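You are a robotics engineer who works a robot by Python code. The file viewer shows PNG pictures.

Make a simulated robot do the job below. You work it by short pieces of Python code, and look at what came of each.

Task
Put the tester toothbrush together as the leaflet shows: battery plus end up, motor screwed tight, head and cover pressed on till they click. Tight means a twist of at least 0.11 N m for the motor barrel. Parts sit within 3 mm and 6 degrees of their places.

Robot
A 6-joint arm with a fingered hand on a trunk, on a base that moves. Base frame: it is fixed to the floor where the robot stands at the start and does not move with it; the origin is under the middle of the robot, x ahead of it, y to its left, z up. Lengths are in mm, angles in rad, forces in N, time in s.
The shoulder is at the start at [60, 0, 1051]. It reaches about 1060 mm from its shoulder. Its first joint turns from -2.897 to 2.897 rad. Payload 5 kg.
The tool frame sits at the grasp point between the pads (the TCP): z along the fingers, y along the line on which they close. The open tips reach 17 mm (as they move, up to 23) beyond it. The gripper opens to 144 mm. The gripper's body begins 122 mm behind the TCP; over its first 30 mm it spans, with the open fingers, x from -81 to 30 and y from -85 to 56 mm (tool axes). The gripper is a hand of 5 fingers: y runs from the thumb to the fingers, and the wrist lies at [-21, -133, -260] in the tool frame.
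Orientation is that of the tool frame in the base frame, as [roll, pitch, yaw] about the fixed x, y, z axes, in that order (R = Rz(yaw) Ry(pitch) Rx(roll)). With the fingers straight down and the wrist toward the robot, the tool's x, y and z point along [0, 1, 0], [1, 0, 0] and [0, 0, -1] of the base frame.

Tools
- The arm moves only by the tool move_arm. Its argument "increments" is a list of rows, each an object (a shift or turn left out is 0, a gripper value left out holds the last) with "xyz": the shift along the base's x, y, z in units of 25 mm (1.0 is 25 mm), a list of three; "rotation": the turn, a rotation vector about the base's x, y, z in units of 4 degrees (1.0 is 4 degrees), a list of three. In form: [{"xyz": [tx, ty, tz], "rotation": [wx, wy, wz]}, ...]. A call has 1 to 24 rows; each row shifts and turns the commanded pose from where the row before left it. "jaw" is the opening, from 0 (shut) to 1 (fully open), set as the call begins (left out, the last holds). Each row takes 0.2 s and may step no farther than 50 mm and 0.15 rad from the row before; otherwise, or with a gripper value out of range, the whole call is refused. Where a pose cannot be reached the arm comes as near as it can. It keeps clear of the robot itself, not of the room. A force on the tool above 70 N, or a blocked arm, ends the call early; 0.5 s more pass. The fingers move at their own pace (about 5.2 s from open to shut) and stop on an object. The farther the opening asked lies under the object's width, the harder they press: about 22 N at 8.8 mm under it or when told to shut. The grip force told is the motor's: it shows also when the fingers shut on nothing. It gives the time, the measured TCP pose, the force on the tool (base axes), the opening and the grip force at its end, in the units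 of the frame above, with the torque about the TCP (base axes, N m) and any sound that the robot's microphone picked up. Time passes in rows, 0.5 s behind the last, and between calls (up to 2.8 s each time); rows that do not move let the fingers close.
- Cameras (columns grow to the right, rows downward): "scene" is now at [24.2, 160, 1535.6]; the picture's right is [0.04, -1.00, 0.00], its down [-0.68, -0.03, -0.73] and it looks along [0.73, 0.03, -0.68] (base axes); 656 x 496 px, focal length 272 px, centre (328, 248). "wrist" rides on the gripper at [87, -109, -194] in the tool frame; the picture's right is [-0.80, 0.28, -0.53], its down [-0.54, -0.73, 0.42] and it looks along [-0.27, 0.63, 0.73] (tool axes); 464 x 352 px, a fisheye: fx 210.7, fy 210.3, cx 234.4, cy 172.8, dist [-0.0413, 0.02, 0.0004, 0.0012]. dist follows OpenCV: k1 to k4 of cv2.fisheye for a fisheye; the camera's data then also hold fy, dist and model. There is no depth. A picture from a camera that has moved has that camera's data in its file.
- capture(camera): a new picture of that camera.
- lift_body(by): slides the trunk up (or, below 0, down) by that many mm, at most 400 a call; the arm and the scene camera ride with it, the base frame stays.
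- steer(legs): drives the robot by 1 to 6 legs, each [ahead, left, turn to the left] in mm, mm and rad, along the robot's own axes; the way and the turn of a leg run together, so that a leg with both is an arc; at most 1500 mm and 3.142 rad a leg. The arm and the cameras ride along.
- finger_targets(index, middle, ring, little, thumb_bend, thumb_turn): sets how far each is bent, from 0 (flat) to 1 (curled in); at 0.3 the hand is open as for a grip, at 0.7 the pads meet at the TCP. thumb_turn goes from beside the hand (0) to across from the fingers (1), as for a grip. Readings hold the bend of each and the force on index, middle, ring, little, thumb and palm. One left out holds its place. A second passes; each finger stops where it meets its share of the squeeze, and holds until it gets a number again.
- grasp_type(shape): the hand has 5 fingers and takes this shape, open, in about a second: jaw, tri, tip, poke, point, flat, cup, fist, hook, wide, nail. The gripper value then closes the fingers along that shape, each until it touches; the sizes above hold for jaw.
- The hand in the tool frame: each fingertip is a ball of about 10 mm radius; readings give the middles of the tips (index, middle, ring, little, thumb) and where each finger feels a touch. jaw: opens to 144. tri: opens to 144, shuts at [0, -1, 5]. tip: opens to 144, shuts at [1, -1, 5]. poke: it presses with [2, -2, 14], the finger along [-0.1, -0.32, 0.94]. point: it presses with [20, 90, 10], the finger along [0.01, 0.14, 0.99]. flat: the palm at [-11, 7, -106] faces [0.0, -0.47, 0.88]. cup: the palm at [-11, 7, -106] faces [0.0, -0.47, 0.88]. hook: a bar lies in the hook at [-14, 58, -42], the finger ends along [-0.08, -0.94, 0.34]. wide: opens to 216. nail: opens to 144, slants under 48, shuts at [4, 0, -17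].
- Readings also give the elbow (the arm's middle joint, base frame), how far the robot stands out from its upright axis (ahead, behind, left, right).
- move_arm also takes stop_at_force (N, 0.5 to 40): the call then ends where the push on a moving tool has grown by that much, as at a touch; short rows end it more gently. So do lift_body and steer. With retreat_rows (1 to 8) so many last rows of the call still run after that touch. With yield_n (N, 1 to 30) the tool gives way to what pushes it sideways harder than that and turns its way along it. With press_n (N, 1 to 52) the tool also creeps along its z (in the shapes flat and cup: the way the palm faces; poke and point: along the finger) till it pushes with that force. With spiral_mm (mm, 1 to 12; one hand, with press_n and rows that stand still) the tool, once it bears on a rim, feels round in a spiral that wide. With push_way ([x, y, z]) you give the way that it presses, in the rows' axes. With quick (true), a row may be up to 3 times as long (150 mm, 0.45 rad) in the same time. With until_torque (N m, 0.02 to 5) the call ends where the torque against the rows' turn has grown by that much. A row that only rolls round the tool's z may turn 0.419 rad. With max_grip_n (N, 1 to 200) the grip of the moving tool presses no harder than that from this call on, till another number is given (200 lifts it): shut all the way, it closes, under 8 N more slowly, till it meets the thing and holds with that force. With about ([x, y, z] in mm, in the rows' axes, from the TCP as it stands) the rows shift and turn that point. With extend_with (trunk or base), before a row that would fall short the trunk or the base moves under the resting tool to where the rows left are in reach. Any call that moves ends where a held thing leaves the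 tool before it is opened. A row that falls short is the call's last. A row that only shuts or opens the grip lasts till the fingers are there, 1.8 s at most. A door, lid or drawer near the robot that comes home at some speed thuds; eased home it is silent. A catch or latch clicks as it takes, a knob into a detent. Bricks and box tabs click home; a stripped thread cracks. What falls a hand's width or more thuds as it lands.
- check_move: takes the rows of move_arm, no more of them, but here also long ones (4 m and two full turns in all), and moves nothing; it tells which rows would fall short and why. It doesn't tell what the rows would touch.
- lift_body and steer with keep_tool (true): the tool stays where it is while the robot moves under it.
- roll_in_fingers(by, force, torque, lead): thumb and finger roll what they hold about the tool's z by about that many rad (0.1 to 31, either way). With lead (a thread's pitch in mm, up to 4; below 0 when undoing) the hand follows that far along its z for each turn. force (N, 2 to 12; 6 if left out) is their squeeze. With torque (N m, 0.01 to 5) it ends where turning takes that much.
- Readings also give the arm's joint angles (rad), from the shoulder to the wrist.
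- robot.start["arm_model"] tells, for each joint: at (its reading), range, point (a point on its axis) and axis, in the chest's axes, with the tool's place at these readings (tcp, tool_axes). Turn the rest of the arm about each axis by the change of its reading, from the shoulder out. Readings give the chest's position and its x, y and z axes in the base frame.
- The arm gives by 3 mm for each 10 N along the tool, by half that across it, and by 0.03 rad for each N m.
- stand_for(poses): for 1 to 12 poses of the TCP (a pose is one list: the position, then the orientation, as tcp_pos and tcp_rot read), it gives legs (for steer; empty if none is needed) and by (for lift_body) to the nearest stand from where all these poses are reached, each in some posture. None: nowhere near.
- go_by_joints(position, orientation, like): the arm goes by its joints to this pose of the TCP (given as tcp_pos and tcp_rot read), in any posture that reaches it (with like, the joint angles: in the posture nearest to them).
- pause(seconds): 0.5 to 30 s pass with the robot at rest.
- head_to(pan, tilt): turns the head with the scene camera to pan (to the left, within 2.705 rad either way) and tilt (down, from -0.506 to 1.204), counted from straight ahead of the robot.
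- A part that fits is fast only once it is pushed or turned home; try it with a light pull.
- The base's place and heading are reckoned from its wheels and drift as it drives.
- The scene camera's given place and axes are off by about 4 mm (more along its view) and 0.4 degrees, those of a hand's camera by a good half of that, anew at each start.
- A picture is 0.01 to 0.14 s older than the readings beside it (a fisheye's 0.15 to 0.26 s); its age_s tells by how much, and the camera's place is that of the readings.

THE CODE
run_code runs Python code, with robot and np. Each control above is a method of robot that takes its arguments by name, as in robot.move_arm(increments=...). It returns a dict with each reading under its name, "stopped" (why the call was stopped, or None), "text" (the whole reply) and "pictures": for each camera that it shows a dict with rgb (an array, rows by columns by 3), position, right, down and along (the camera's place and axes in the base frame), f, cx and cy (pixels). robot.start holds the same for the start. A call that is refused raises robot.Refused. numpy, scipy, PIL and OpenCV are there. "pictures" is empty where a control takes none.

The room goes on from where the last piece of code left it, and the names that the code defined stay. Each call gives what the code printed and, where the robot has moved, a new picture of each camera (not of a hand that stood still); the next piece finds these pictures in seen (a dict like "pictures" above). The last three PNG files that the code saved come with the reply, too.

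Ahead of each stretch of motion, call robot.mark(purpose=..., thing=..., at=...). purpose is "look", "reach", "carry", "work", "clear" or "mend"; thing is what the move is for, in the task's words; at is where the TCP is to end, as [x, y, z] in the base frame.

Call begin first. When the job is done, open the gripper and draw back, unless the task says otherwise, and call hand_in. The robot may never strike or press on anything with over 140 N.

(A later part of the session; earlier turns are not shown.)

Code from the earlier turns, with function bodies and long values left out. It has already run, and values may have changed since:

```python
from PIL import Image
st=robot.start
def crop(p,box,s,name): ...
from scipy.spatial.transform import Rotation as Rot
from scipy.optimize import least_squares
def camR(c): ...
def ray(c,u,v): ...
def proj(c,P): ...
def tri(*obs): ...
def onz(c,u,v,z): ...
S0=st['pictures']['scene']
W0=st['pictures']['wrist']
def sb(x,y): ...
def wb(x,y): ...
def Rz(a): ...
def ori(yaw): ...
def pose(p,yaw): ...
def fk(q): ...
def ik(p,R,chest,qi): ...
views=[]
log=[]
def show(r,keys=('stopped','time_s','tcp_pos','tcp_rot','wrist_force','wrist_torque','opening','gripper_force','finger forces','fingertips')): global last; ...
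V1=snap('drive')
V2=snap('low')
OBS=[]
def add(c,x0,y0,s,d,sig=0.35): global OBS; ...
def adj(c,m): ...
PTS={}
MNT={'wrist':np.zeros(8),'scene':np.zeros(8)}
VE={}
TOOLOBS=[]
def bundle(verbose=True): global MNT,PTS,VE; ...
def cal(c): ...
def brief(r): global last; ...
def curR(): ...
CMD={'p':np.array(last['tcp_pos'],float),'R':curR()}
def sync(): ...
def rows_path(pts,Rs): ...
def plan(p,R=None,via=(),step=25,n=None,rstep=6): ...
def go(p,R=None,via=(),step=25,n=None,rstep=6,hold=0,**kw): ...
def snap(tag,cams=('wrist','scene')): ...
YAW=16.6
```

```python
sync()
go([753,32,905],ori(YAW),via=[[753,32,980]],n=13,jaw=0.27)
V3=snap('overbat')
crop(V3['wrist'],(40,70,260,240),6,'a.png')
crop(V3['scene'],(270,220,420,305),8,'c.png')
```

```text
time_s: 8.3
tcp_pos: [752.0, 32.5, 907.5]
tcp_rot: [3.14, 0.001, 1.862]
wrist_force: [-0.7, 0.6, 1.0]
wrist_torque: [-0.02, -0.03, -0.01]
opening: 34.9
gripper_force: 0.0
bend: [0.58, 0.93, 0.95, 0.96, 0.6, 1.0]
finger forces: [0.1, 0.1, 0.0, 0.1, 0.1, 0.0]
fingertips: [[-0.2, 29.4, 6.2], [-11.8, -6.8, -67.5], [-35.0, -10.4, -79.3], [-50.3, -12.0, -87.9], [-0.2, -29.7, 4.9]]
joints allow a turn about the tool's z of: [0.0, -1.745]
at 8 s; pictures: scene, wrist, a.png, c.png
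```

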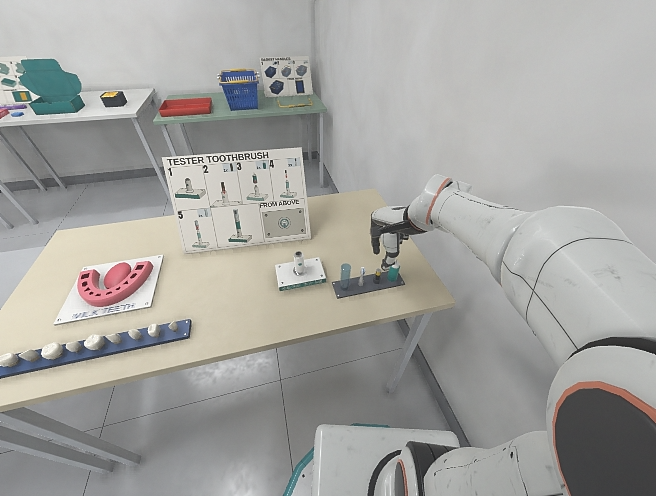

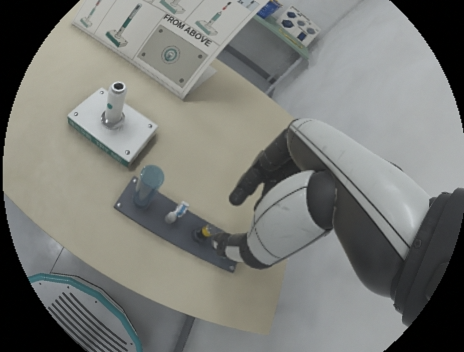

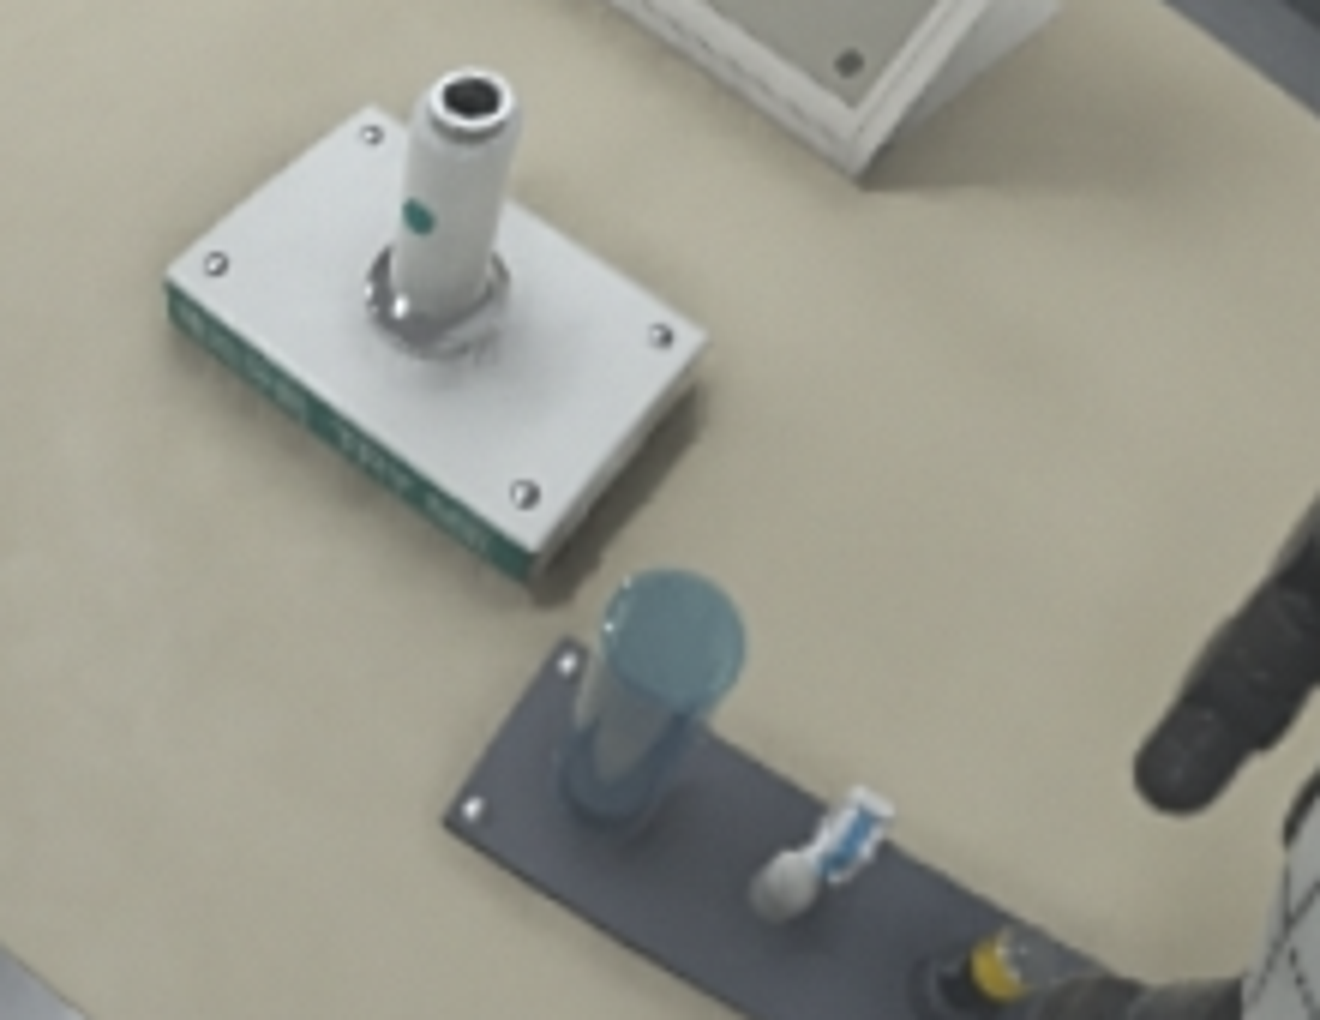

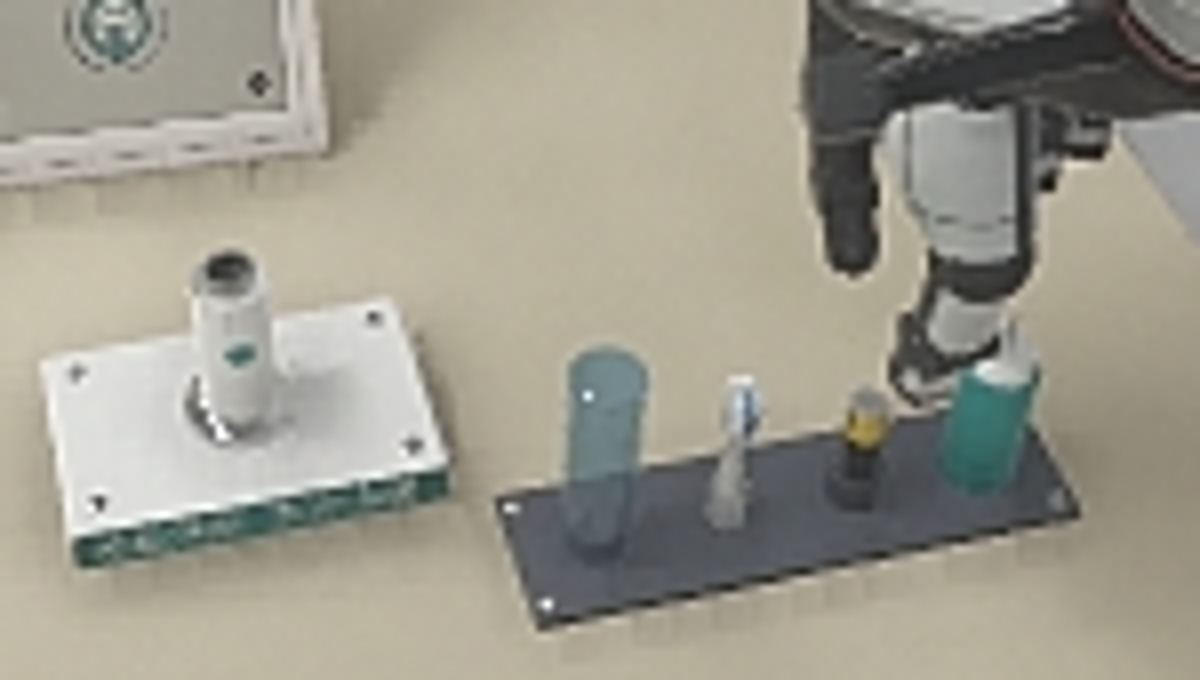

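```python
from PIL import ImageDraw
def tool2base(r,p): return np.array(r['tcp_pos'])+Rot.from_euler('xyz',r['tcp_rot']).apply(np.array(p,float))
def base2tool(r,p): return Rot.from_euler('xyz',r['tcp_rot']).inv().apply(np.array(p,float)-np.array(r['tcp_pos']))
def circ(c,r,ax=(0,0,1),n=48):
    ax=np.array(ax,float);ax/=np.linalg.norm(ax);a=np.cross(ax,[1,0.1,0]);a/=np.linalg.norm(a);b=np.cross(ax,a);t=np.linspace(0,2*np.pi,n+1)
    return np.array(c)+r*(np.cos(t)[:,None]*a+np.sin(t)[:,None]*b)
def sph(cam,c,r): return circ(c,r,np.array(c)-cam['position'])
def over(c,box,s,name,curves=(),gamma=1.0,usecal=True):
    a=c['rgb'];
    if gamma!=1:a=(255*(a/255.)**gamma).astype(np.uint8)
    im=Image.fromarray(a).crop(box);im=im.resize((int(im.width*s),int(im.height*s)),Image.BICUBIC);d=ImageDraw.Draw(im);cc=cal(c) if usecal else c
    for cv in curves:
        uv=(proj(cc,np.atleast_2d(cv))+.5-np.array(box[:2]))*s
        if len(uv)==1:x,y=uv[0];d.line([x-5,y,x+5,y],fill=(255,0,0));d.line([x,y-5,x,y+5],fill=(255,0,0))
        else:d.line([tuple(x) for x in uv],fill=(255,0,0))
    im.save(name)
def avgsnap(tag,cam='wrist',n=6):
    ps=[robot.capture(camera=cam)['pictures'][cam] for i in range(n)];p=ps[-1]
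    print('diff',np.abs(ps[0]['rgb'].astype(float)-p['rgb']).mean(),ps[0]['position'],p['position'])
    p['rgb']=np.round(np.mean([q['rgb'].astype(float) for q in ps],0)).astype(np.uint8)
    p['tag']=tag;p['cam']=cam;p['r']={k:v for k,v in last.items() if k!='pictures'};views.append(p);return p
print(last['joint angles'],last['chest position'],V3['wrist']['position'])
W3=avgsnap('overbat')
add(V3['wrist'],40,70,6,{'tube':(473,97),'sBL':(372,134),'sBR':(660,335),'sFL':(216,264),'sFR':(525,494),'cov':(675,640),'rFL':(473,807),'rBL':(568,662),'cBL':(369,103),'cBR':(710,335),'cFL':(165,275),'cFR':(535,557)})
bundle()
r=last
over(W3,(160,180,260,280),11,'a.png',gamma=.7)
over(W3,(160,180,260,280),11,'b.png',[sph(W3,tool2base(r,r['fingertips'][i]),10) for i in (0,4)]+[circ(PTS['bat'],7.2),circ(PTS['bat']-[0,0,50],7.2)],gamma=.7)
over(W3,(60,0,260,110),6,'c.png')
```

```text
[0.07, -0.164, 0.0, 2.175, 0.253, 0.642, -0.82] [202.9, 0.1, 950.3] [ 623.    84.7 1099.2]
diff 1.5506485926071056 [ 623.    84.7 1099.2] [ 623.    84.7 1099.2]
start scene rms 0.13 [-0.001  0.085  0.008] [-0.33   0.043 -0.088]
start wrist rms 0.14 [ 0.037 -0.073  0.037] [0.179 0.068 0.04 ]
low wrist rms 0.17 [-0.275 -0.288 -0.356] [ 0.377 -0.736  1.368]
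drive wrist rms 0.16 [0.415 0.353 0.054] [-0.327  0.587 -0.892]
low scene rms 0.14 [ 0.031 -0.04   0.033] [ 0.118  0.126 -0.   ]
overbat wrist rms 0.16 [-0.118 -0.021  0.216] [-0.315 -0.081 -0.37 ]
{'wrist': (array([ 0.391, -0.387, -0.661]), array([-0.768, -1.287, -0.088]), array([ 0.092, -0.006])), 'scene': (array([1.111, 1.681, 4.445]), array([-9.564,  7.037, -3.295]), array([-0.133, -0.214]))} [-1.247  0.064 -0.001]
bat [751.076  32.221 853.055] [2.236 1.734 3.463]
cBL [788.085 338.3   819.704] [2.336 2.556 2.995]
cBR [828.158 207.21  819.709] [2.378 2.04  2.996]
cFL [704.56  312.7   819.683] [2.032 2.388 2.993]
cFR [743.481 180.084 819.698] [2.03  1.878 2.996]
cov [722.924 126.812 893.219] [2.013 1.698 2.986]
rBL [737.778 157.163 804.483] [2.091 1.869 3.195]
rFL [693.758 144.093 804.481] [1.943 1.802 3.193]
rFR [749.887 -44.252 804.482] [2.173 1.896 3.199]
sBL [779.919 323.185 823.67 ] [2.266 2.41  2.905]
sBR [812.623 213.129 823.665] [2.286 2.021 2.908]
sFL [717.312 304.142 823.66 ] [2.042 2.283 2.903]
sFR [750.029 193.96  823.659] [2.04  1.905 2.907]
tip [766.204 -16.648 881.296] [2.403 1.828 3.523]
tube [766.218 259.602 895.433] [2.134 2.108 2.71 ]
at 8 s; pictures: a.png, b.png, c.png
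```

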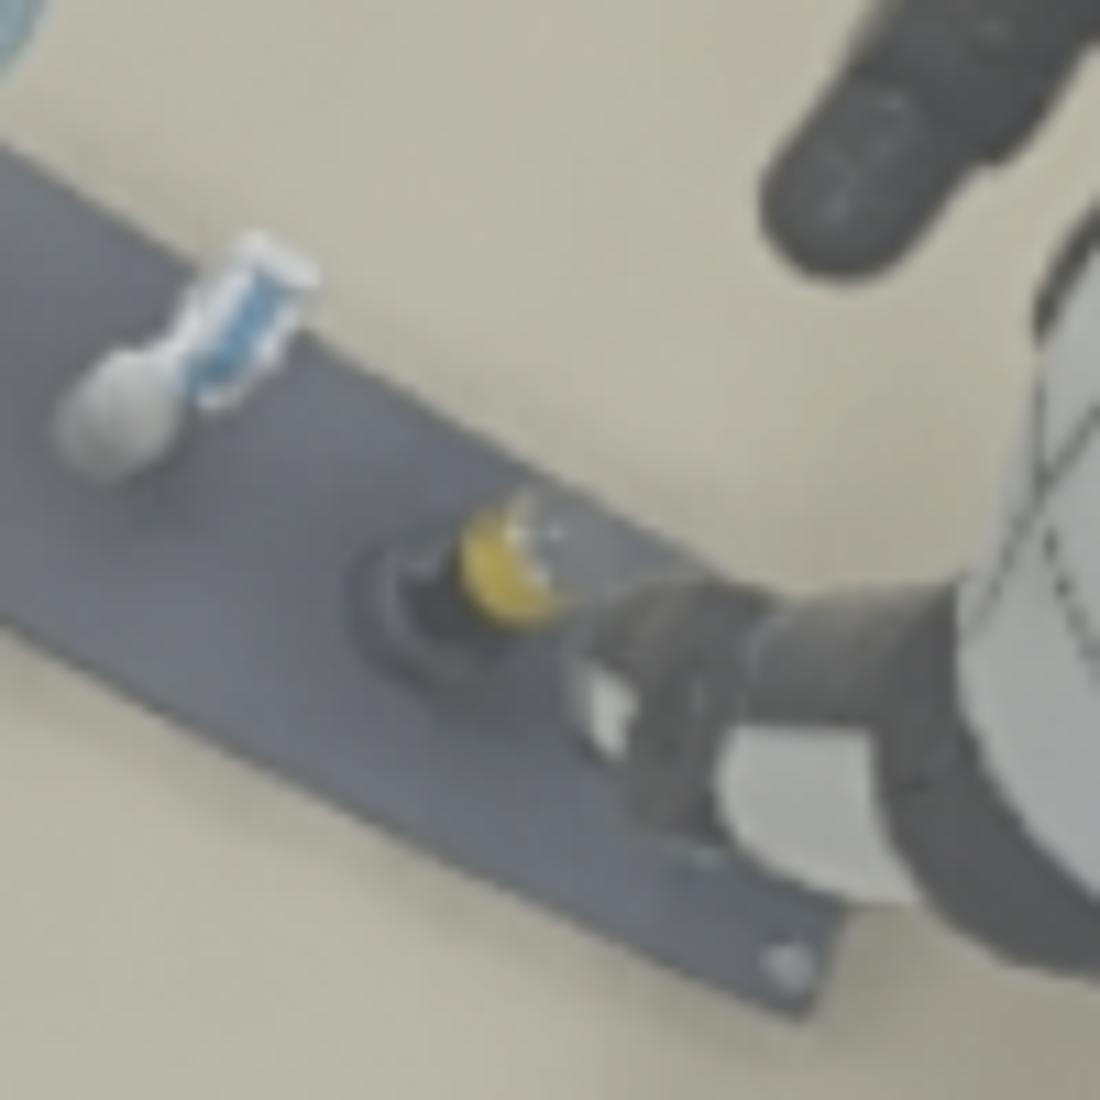

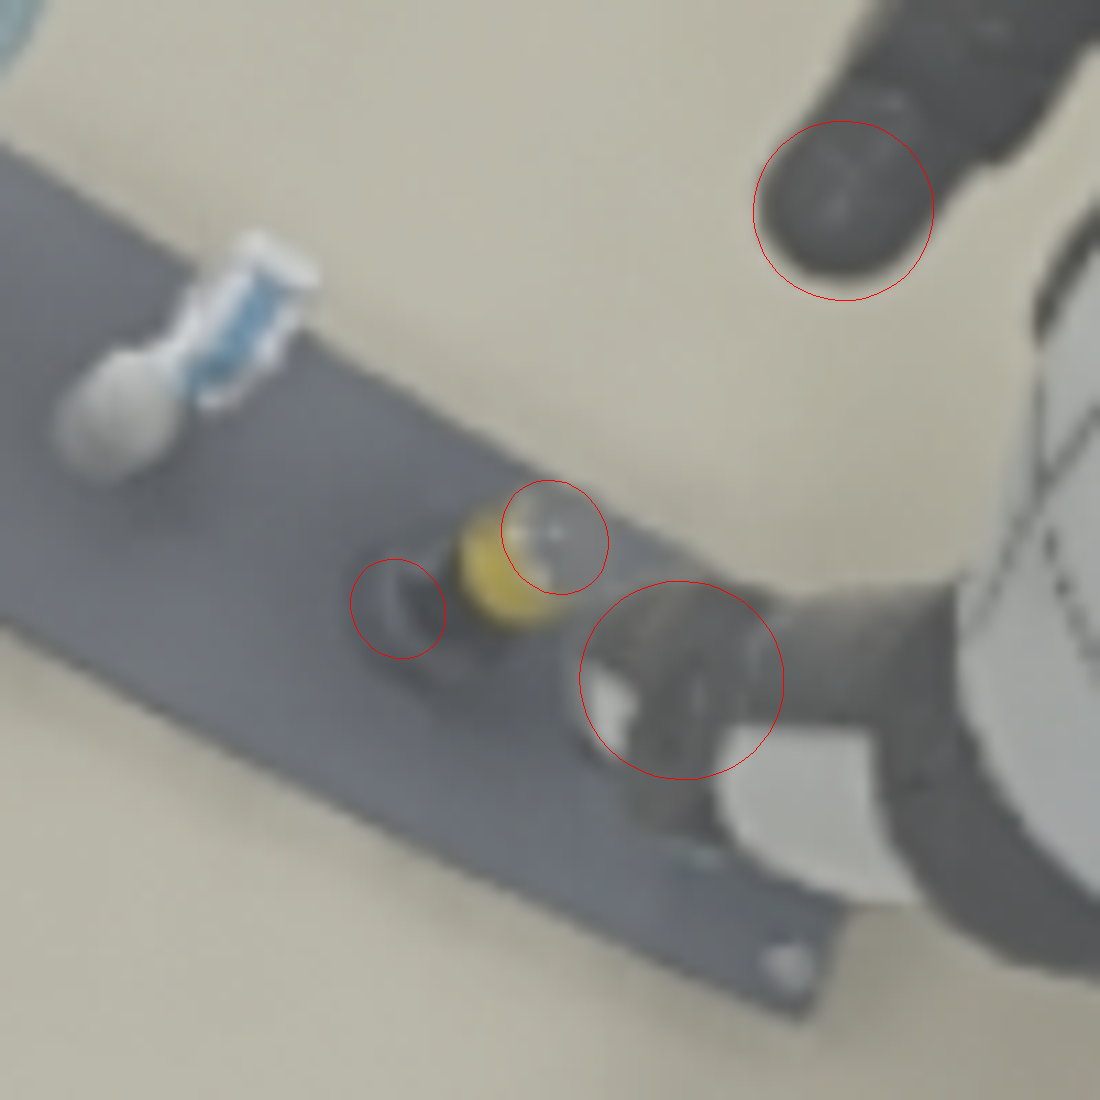

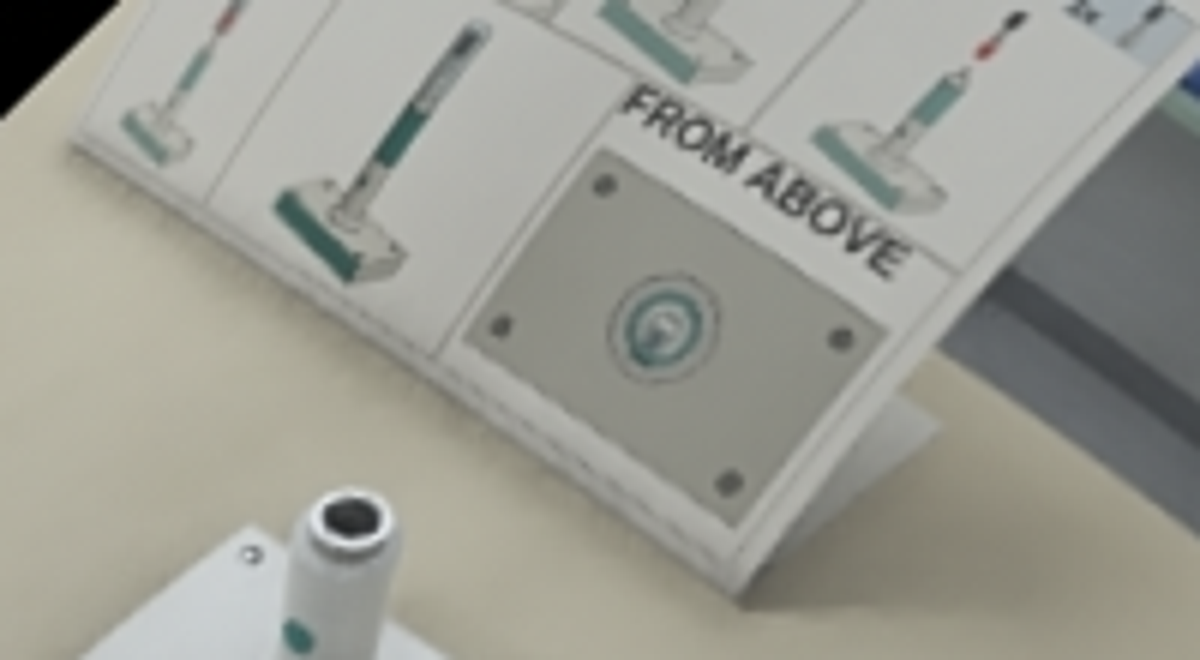

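```python
sync()
go([751,32.3,847.5],ori(YAW),n=5)
W4=avgsnap('atbat');S4=avgsnap('atbat','scene')
r=last
over(W4,(170,170,270,270),11,'a.png',[sph(W4,tool2base(r,r['fingertips'][i]),10) for i in (0,4)]+[circ(PTS['bat'],7.2),circ(PTS['bat']-[0,0,50],7.2)],gamma=.7)
over(W4,(60,40,260,240),6,'b.png')
over(S4,(320,235,420,305),11,'c.png',[sph(S4,tool2base(r,r['fingertips'][i]),10) for i in (0,4)]+[circ(PTS['bat'],7.2)])
```

```text
time_s: 9.8
tcp_pos: [753.4, 31.7, 848.5]
tcp_rot: [-3.139, 0.0, 1.861]
wrist_force: [-0.6, -0.2, -0.1]
wrist_torque: [-0.01, 0.01, -0.03]
opening: 34.9
gripper_force: 0.0
bend: [0.58, 0.93, 0.95, 0.96, 0.6, 1.0]
finger forces: [0.0, 0.0, 0.0, 0.0, 0.1, 0.0]
fingertips: [[-0.2, 29.4, 6.2], [-11.8, -6.8, -67.5], [-35.0, -10.4, -79.3], [-50.3, -12.0, -87.9], [-0.2, -29.7, 4.9]]
joints allow a turn about the tool's z of: [0.0, -1.745]
diff 2.203063773510972 [ 624.    82.7 1042.5] [ 624.    82.7 1042.5]
diff 0.8894028242197745 [ 226.9  159.8 1436. ] [ 226.9  159.8 1436. ]
at 10 s; pictures: scene, wrist, a.png, b.png, c.png
```

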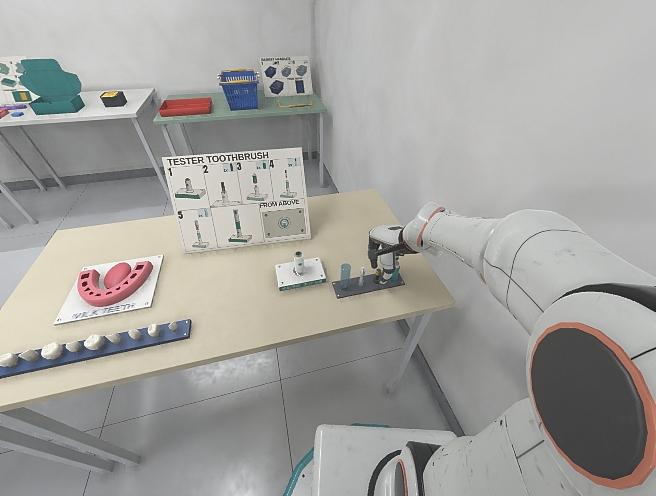

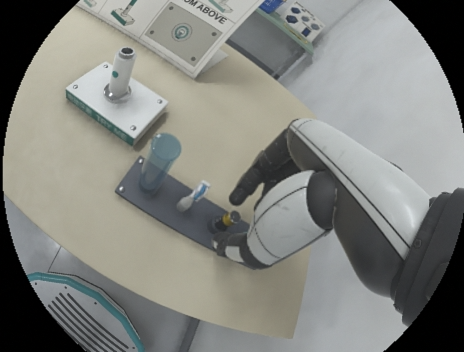

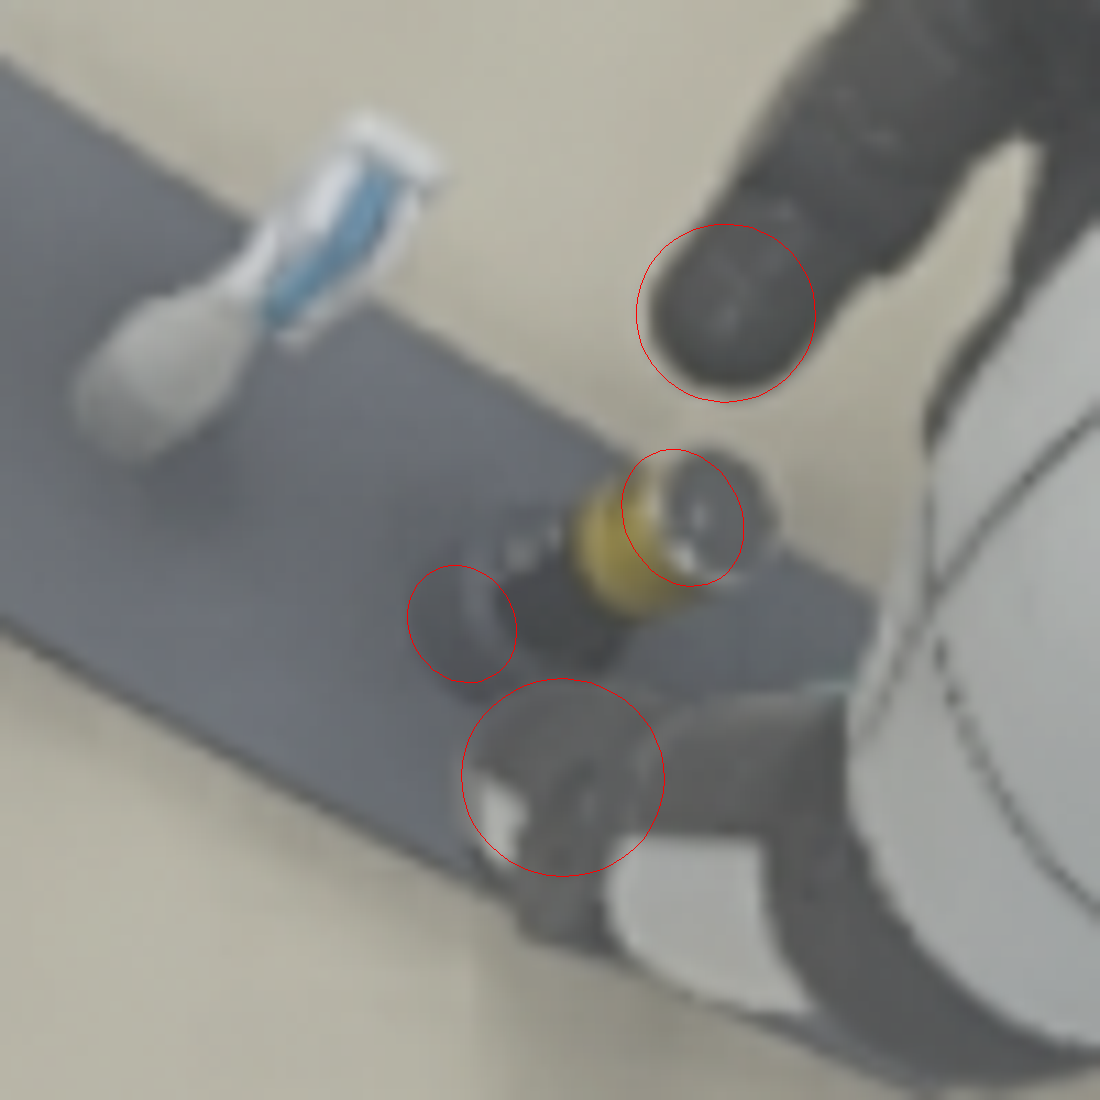

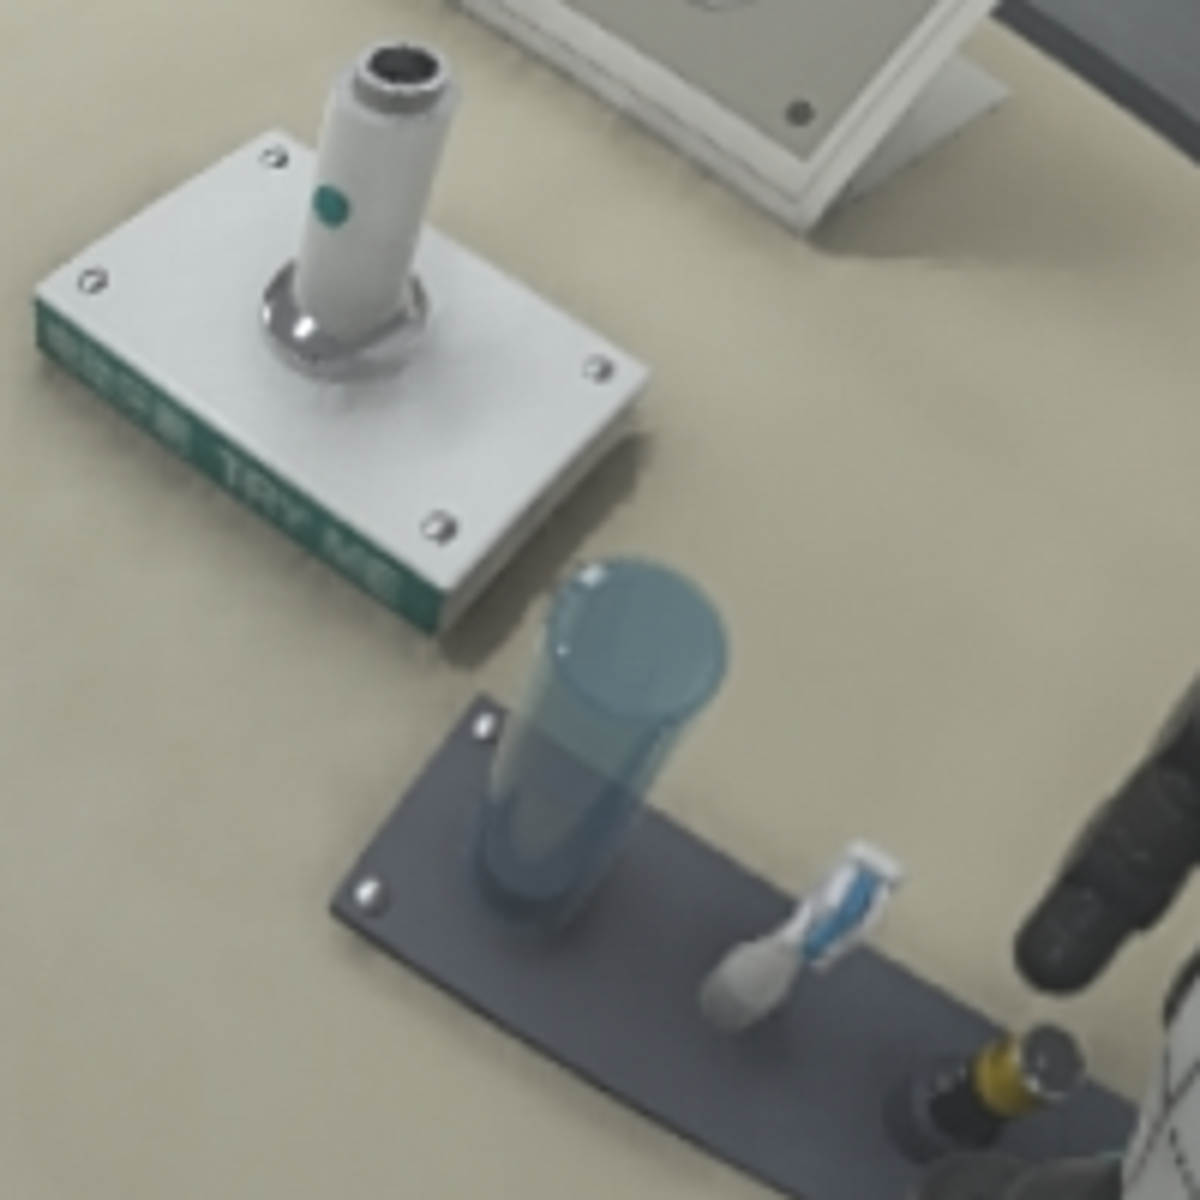

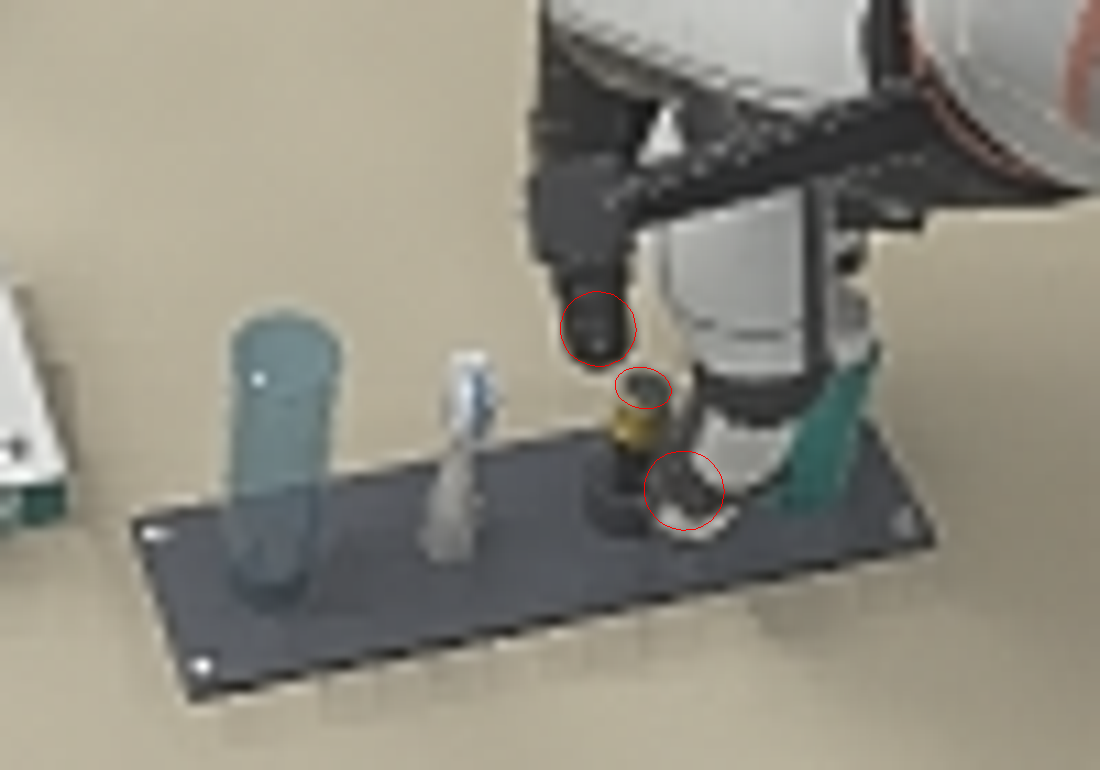

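```python
W0['r']=st
for c in [W0]+[v for v in views if v['cam']=='wrist']:
    r=c['r']
    if 'tcp_pos' not in r: r=log[0] if c['tag']=='drive' else log[1]; c['r']=r
    Rt=Rot.from_euler('xyz',r['tcp_rot']).as_matrix()
    print(c['tag'],base2tool(r,c['position']),Rot.from_matrix(Rt.T@camR(c)).as_rotvec()*1000)
c=last['pictures']['wrist'];print(c['position'],base2tool(last,c['position']))
print(robot.capture(camera='wrist')['text'])
add(W4,60,40,6,{'tube':(403,65),'sBL':(274,158),'sBR':(598,369),'sFL':(93,281),'sFR':(439,527),'cov':(638,641),'rFL':(369,896),'rBL':(484,727),'cBL':(274,127),'cBR':(652,373),'cFL':(33,293),'cFR':(448,595)})
add(W4,170,170,11,{'bat':(713,518)})
add(V3['wrist'],160,180,11,{'bat':(566,538),'rFR':(788,967)})
bundle()
```

```text
start [  85.42  -108.483 -193.721] [-608.664  801.797 2482.577]
drive [  86.305 -108.444 -193.206] [-609.547  802.106 2481.638]
low [  86.705 -108.445 -193.506] [-612.183  801.468 2481.054]
overbat [  86.847 -108.276 -191.96 ] [-613.457  803.003 2482.306]
overbat [  86.847 -108.276 -191.96 ] [-613.457  803.003 2482.306]
atbat [  85.895 -109.898 -193.716] [-611.211  803.074 2480.335]
Traceback (most recent call last):
  File "code12", line 8, in <module>
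    c=last['pictures']['wrist'];print(c['position'],base2tool(last,c['position']))
      ~~~~~~~~~~~~~~~~^^^^^^^^^
KeyError: 'wrist'
at 10 s; pictures: none, as the robot has not moved
```

```python
rr=robot.capture(camera='wrist');print(rr['text'],rr['taken'])
add(W4,60,40,6,{'tube':(403,65),'sBL':(274,158),'sBR':(598,369),'sFL':(93,281),'sFR':(439,527),'cov':(638,641),'rFL':(369,896),'rBL':(484,727),'cBL':(274,127),'cBR':(652,373),'cFL':(33,293),'cFR':(448,595)})
add(W4,170,170,11,{'bat':(713,518)})
add(V3['wrist'],160,180,11,{'bat':(566,538),'rFR':(788,967)})
bundle()
for r in log:
    p,R=fk(np.array(r['joint angles']));A=np.array(r['chest axes']).T
    print(A@p+r['chest position']-np.array(r['tcp_pos']))
```

```text
taken 
start scene rms 0.14 [-0.023  0.123  0.024] [-0.498 -0.044 -0.128]
start wrist rms 0.18 [ 0.069 -0.073  0.095] [ 0.165  0.244 -0.112]
low wrist rms 0.18 [-0.121 -0.28  -0.544] [ 0.42  -0.573  1.116]
drive wrist rms 0.18 [0.415 0.556 0.055] [-0.564  0.672 -1.258]
low scene rms 0.15 [ 0.062 -0.098  0.038] [0.29  0.233 0.001]
overbat wrist rms 0.17 [ 0.145 -0.138  0.167] [ 0.056  0.043 -0.123]
atbat wrist rms 0.21 [-0.448 -0.052  0.159] [-0.143 -0.508  0.372]
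{'wrist': (array([ 0.708, -0.458, -0.125]), array([-0.478, -1.1  ,  0.371]), array([0.051, 0.018])), 'scene': (array([1.475, 0.921, 7.758]), array([-8.729,  8.158, -4.939]), array([-0.122, -0.205]))} [-2.472  0.8   -0.002]
bat [750.058  31.916 858.156] [1.984 1.594 2.674]
cBL [787.293 335.468 823.599] [2.064 2.152 2.424]
cBR [826.796 205.518 823.593] [2.028 1.809 2.424]
cFL [704.39  309.696 823.541] [1.852 2.032 2.422]
cFR [742.962 178.968 823.6  ] [1.8   1.69  2.425]
cov [722.406 125.928 896.481] [1.839 1.568 2.416]
rBL [737.38  155.895 808.456] [1.881 1.684 2.564]
rFL [693.842 142.639 808.438] [1.778 1.635 2.563]
rFR [749.459 -44.183 808.468] [1.93  1.742 2.566]
sBL [779.387 320.651 826.701] [2.01  2.035 2.363]
sBR [811.928 211.573 826.719] [1.973 1.788 2.365]
sFL [717.397 301.713 826.69 ] [1.858 1.941 2.36 ]
sFR [749.848 192.725 826.732] [1.81  1.699 2.364]
tip [765.245 -16.362 885.24 ] [2.199 1.709 3.056]
tube [765.639 257.607 898.167] [1.897 1.826 2.253]
[-0.583  0.02   0.439]
[-0.167 -0.223  1.218]
[0.154 0.096 1.388]
[ 0.563 -0.777 -0.946]
[-1.42  -0.819 -1.087]
at 10 s; pictures: none, as the robot has not moved
```

```python
go(CMD['p']+[-1.5,0.5,0.5],n=1,hold=6,jaw=0,max_grip_n=10)
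W5=avgsnap('gripbat')
r=last
over(W5,(170,170,270,270),11,'a.png',[sph(W5,tool2base(r,r['fingertips'][i]),10) for i in (0,4)]+[circ(PTS['bat'],7.2),circ(PTS['bat']-[0,0,50],7.2)],gamma=.7)
print(base2tool(r,PTS['bat']),base2tool(r,W5['position']))
```

```text
time_s: 11.6
tcp_pos: [750.7, 33.1, 846.7]
tcp_rot: [-3.14, 0.0, 1.861]
wrist_force: [0.1, -0.1, -0.6]
mean force: [0.05, 0.19, -0.04]
wrist_torque: [0.0, -0.02, 0.03]
opening: 11.2
gripper_force: 10.0
bend: [0.68, 0.97, 0.99, 1.0, 0.66, 1.0]
finger forces: [9.7, 0.0, 0.0, 0.1, 9.1, 0.1]
fingertips: [[2.1, 12.3, 6.0], [-11.7, -5.2, -75.1], [-35.4, -10.0, -85.8], [-50.9, -9.7, -95.2], [0.3, -17.2, 3.9]]
touch: [[-0.6, 6.1, 6.6], -, -, -, [-0.4, -8.1, 3.7]]
joints allow a turn about the tool's z of: [0.0, -1.745]
diff 1.19254914446186 [ 622.2   83.9 1040. ] [ 622.2   83.9 1040. ]
[ -0.951  -0.973 -11.455] [  85.446 -108.898 -193.127]
at 12 s; pictures: scene, wrist, a.png
```

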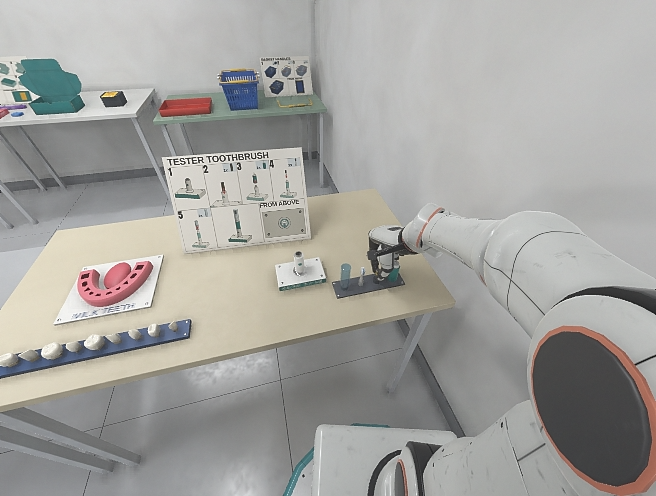

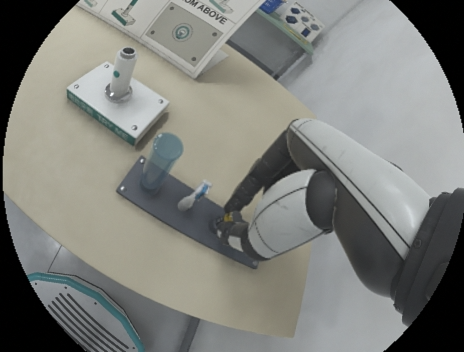

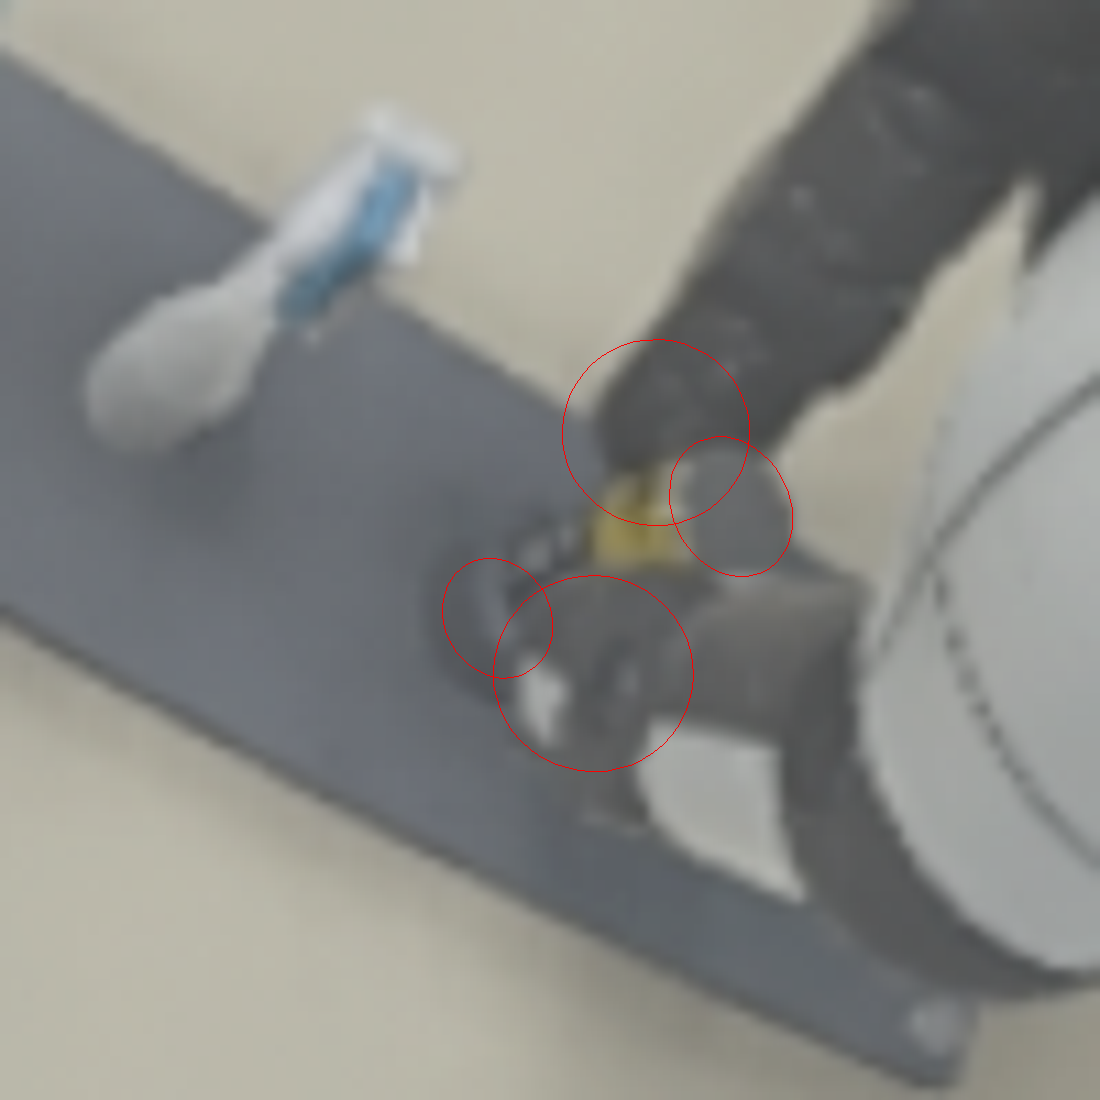

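```python
tgt=PTS['tube']+[0,0,39+16]-ori(YAW).apply([-1,-1,0])
p0=CMD['p'].copy()
via=[p0+[0,0,70],p0+[0,0,150],p0+[3,20,160],tgt+[0,-20,35]]
pts,_=plan(tgt,ori(YAW),via,n=16);print(np.array(pts))
robot.mark(purpose='carry',thing='battery',at=(PTS['tube']+[0,0,18]).tolist())
go(tgt,ori(YAW),via=via,n=16,hold=1)
W6=avgsnap('overtube');S6=avgsnap('overtube','scene')
r=last
bt=tool2base(r,[-1,-1,-11.5]);bb=tool2base(r,[-1,-1,38.5])
over(W6,(170,170,270,270),11,'a.png',[circ(bt,7.1),circ(bb,7.1),circ(PTS['tube'],8)],gamma=.7)
over(W6,(120,170,300,330),6,'b.png')
over(W6,(90,0,370,200),4.5,'c.png')
```

```text
[[749.501  32.809 860.27 ]
 [749.515  32.92  875.746]
 [749.575  33.426 894.236]
 [749.752  35.076 915.382]
 [750.204  39.63  938.431]
 [751.223  50.67  961.069]
 [752.979  70.986 977.777]
 [755.095  96.774 985.957]
 [757.223 123.788 988.378]
 [759.24  150.28  987.452]
 [761.086 175.373 984.459]
 [762.723 198.431 980.096]
 [764.113 218.909 974.747]
 [765.22  236.307 968.587]
 [765.994 250.048 961.553]
 [766.312 258.851 953.167]]
time_s: 16.0
tcp_pos: [766.6, 257.1, 953.5]
tcp_rot: [-3.141, -0.004, 1.86]
wrist_force: [0.3, 0.8, 0.4]
wrist_torque: [0.01, -0.01, 0.02]
opening: 10.0
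gripper_force: 10.1
bend: [0.68, 1.0, 1.0, 1.0, 0.67, 1.0]
finger forces: [9.8, 0.1, 0.0, 0.1, 9.6, 0.1]
fingertips: [[2.1, 12.3, 6.0], [-11.6, -2.6, -83.1], [-36.3, -5.8, -92.2], [-53.2, -7.2, -100.1], [1.0, -17.1, 3.9]]
touch: [[-0.2, 5.6, 6.0], -, -, -, [-0.7, -7.9, 4.3]]
joints allow a turn about the tool's z of: [2.269, -2.094]
diff 6.1106383065569485 [ 639.8  309.3 1147.1] [ 639.8  309.3 1147.1]
diff 0.8872565892997639 [ 227.   160.5 1435.9] [ 227.   160.5 1435.9]
at 16 s; pictures: scene, wrist, a.png, b.png, c.png
```

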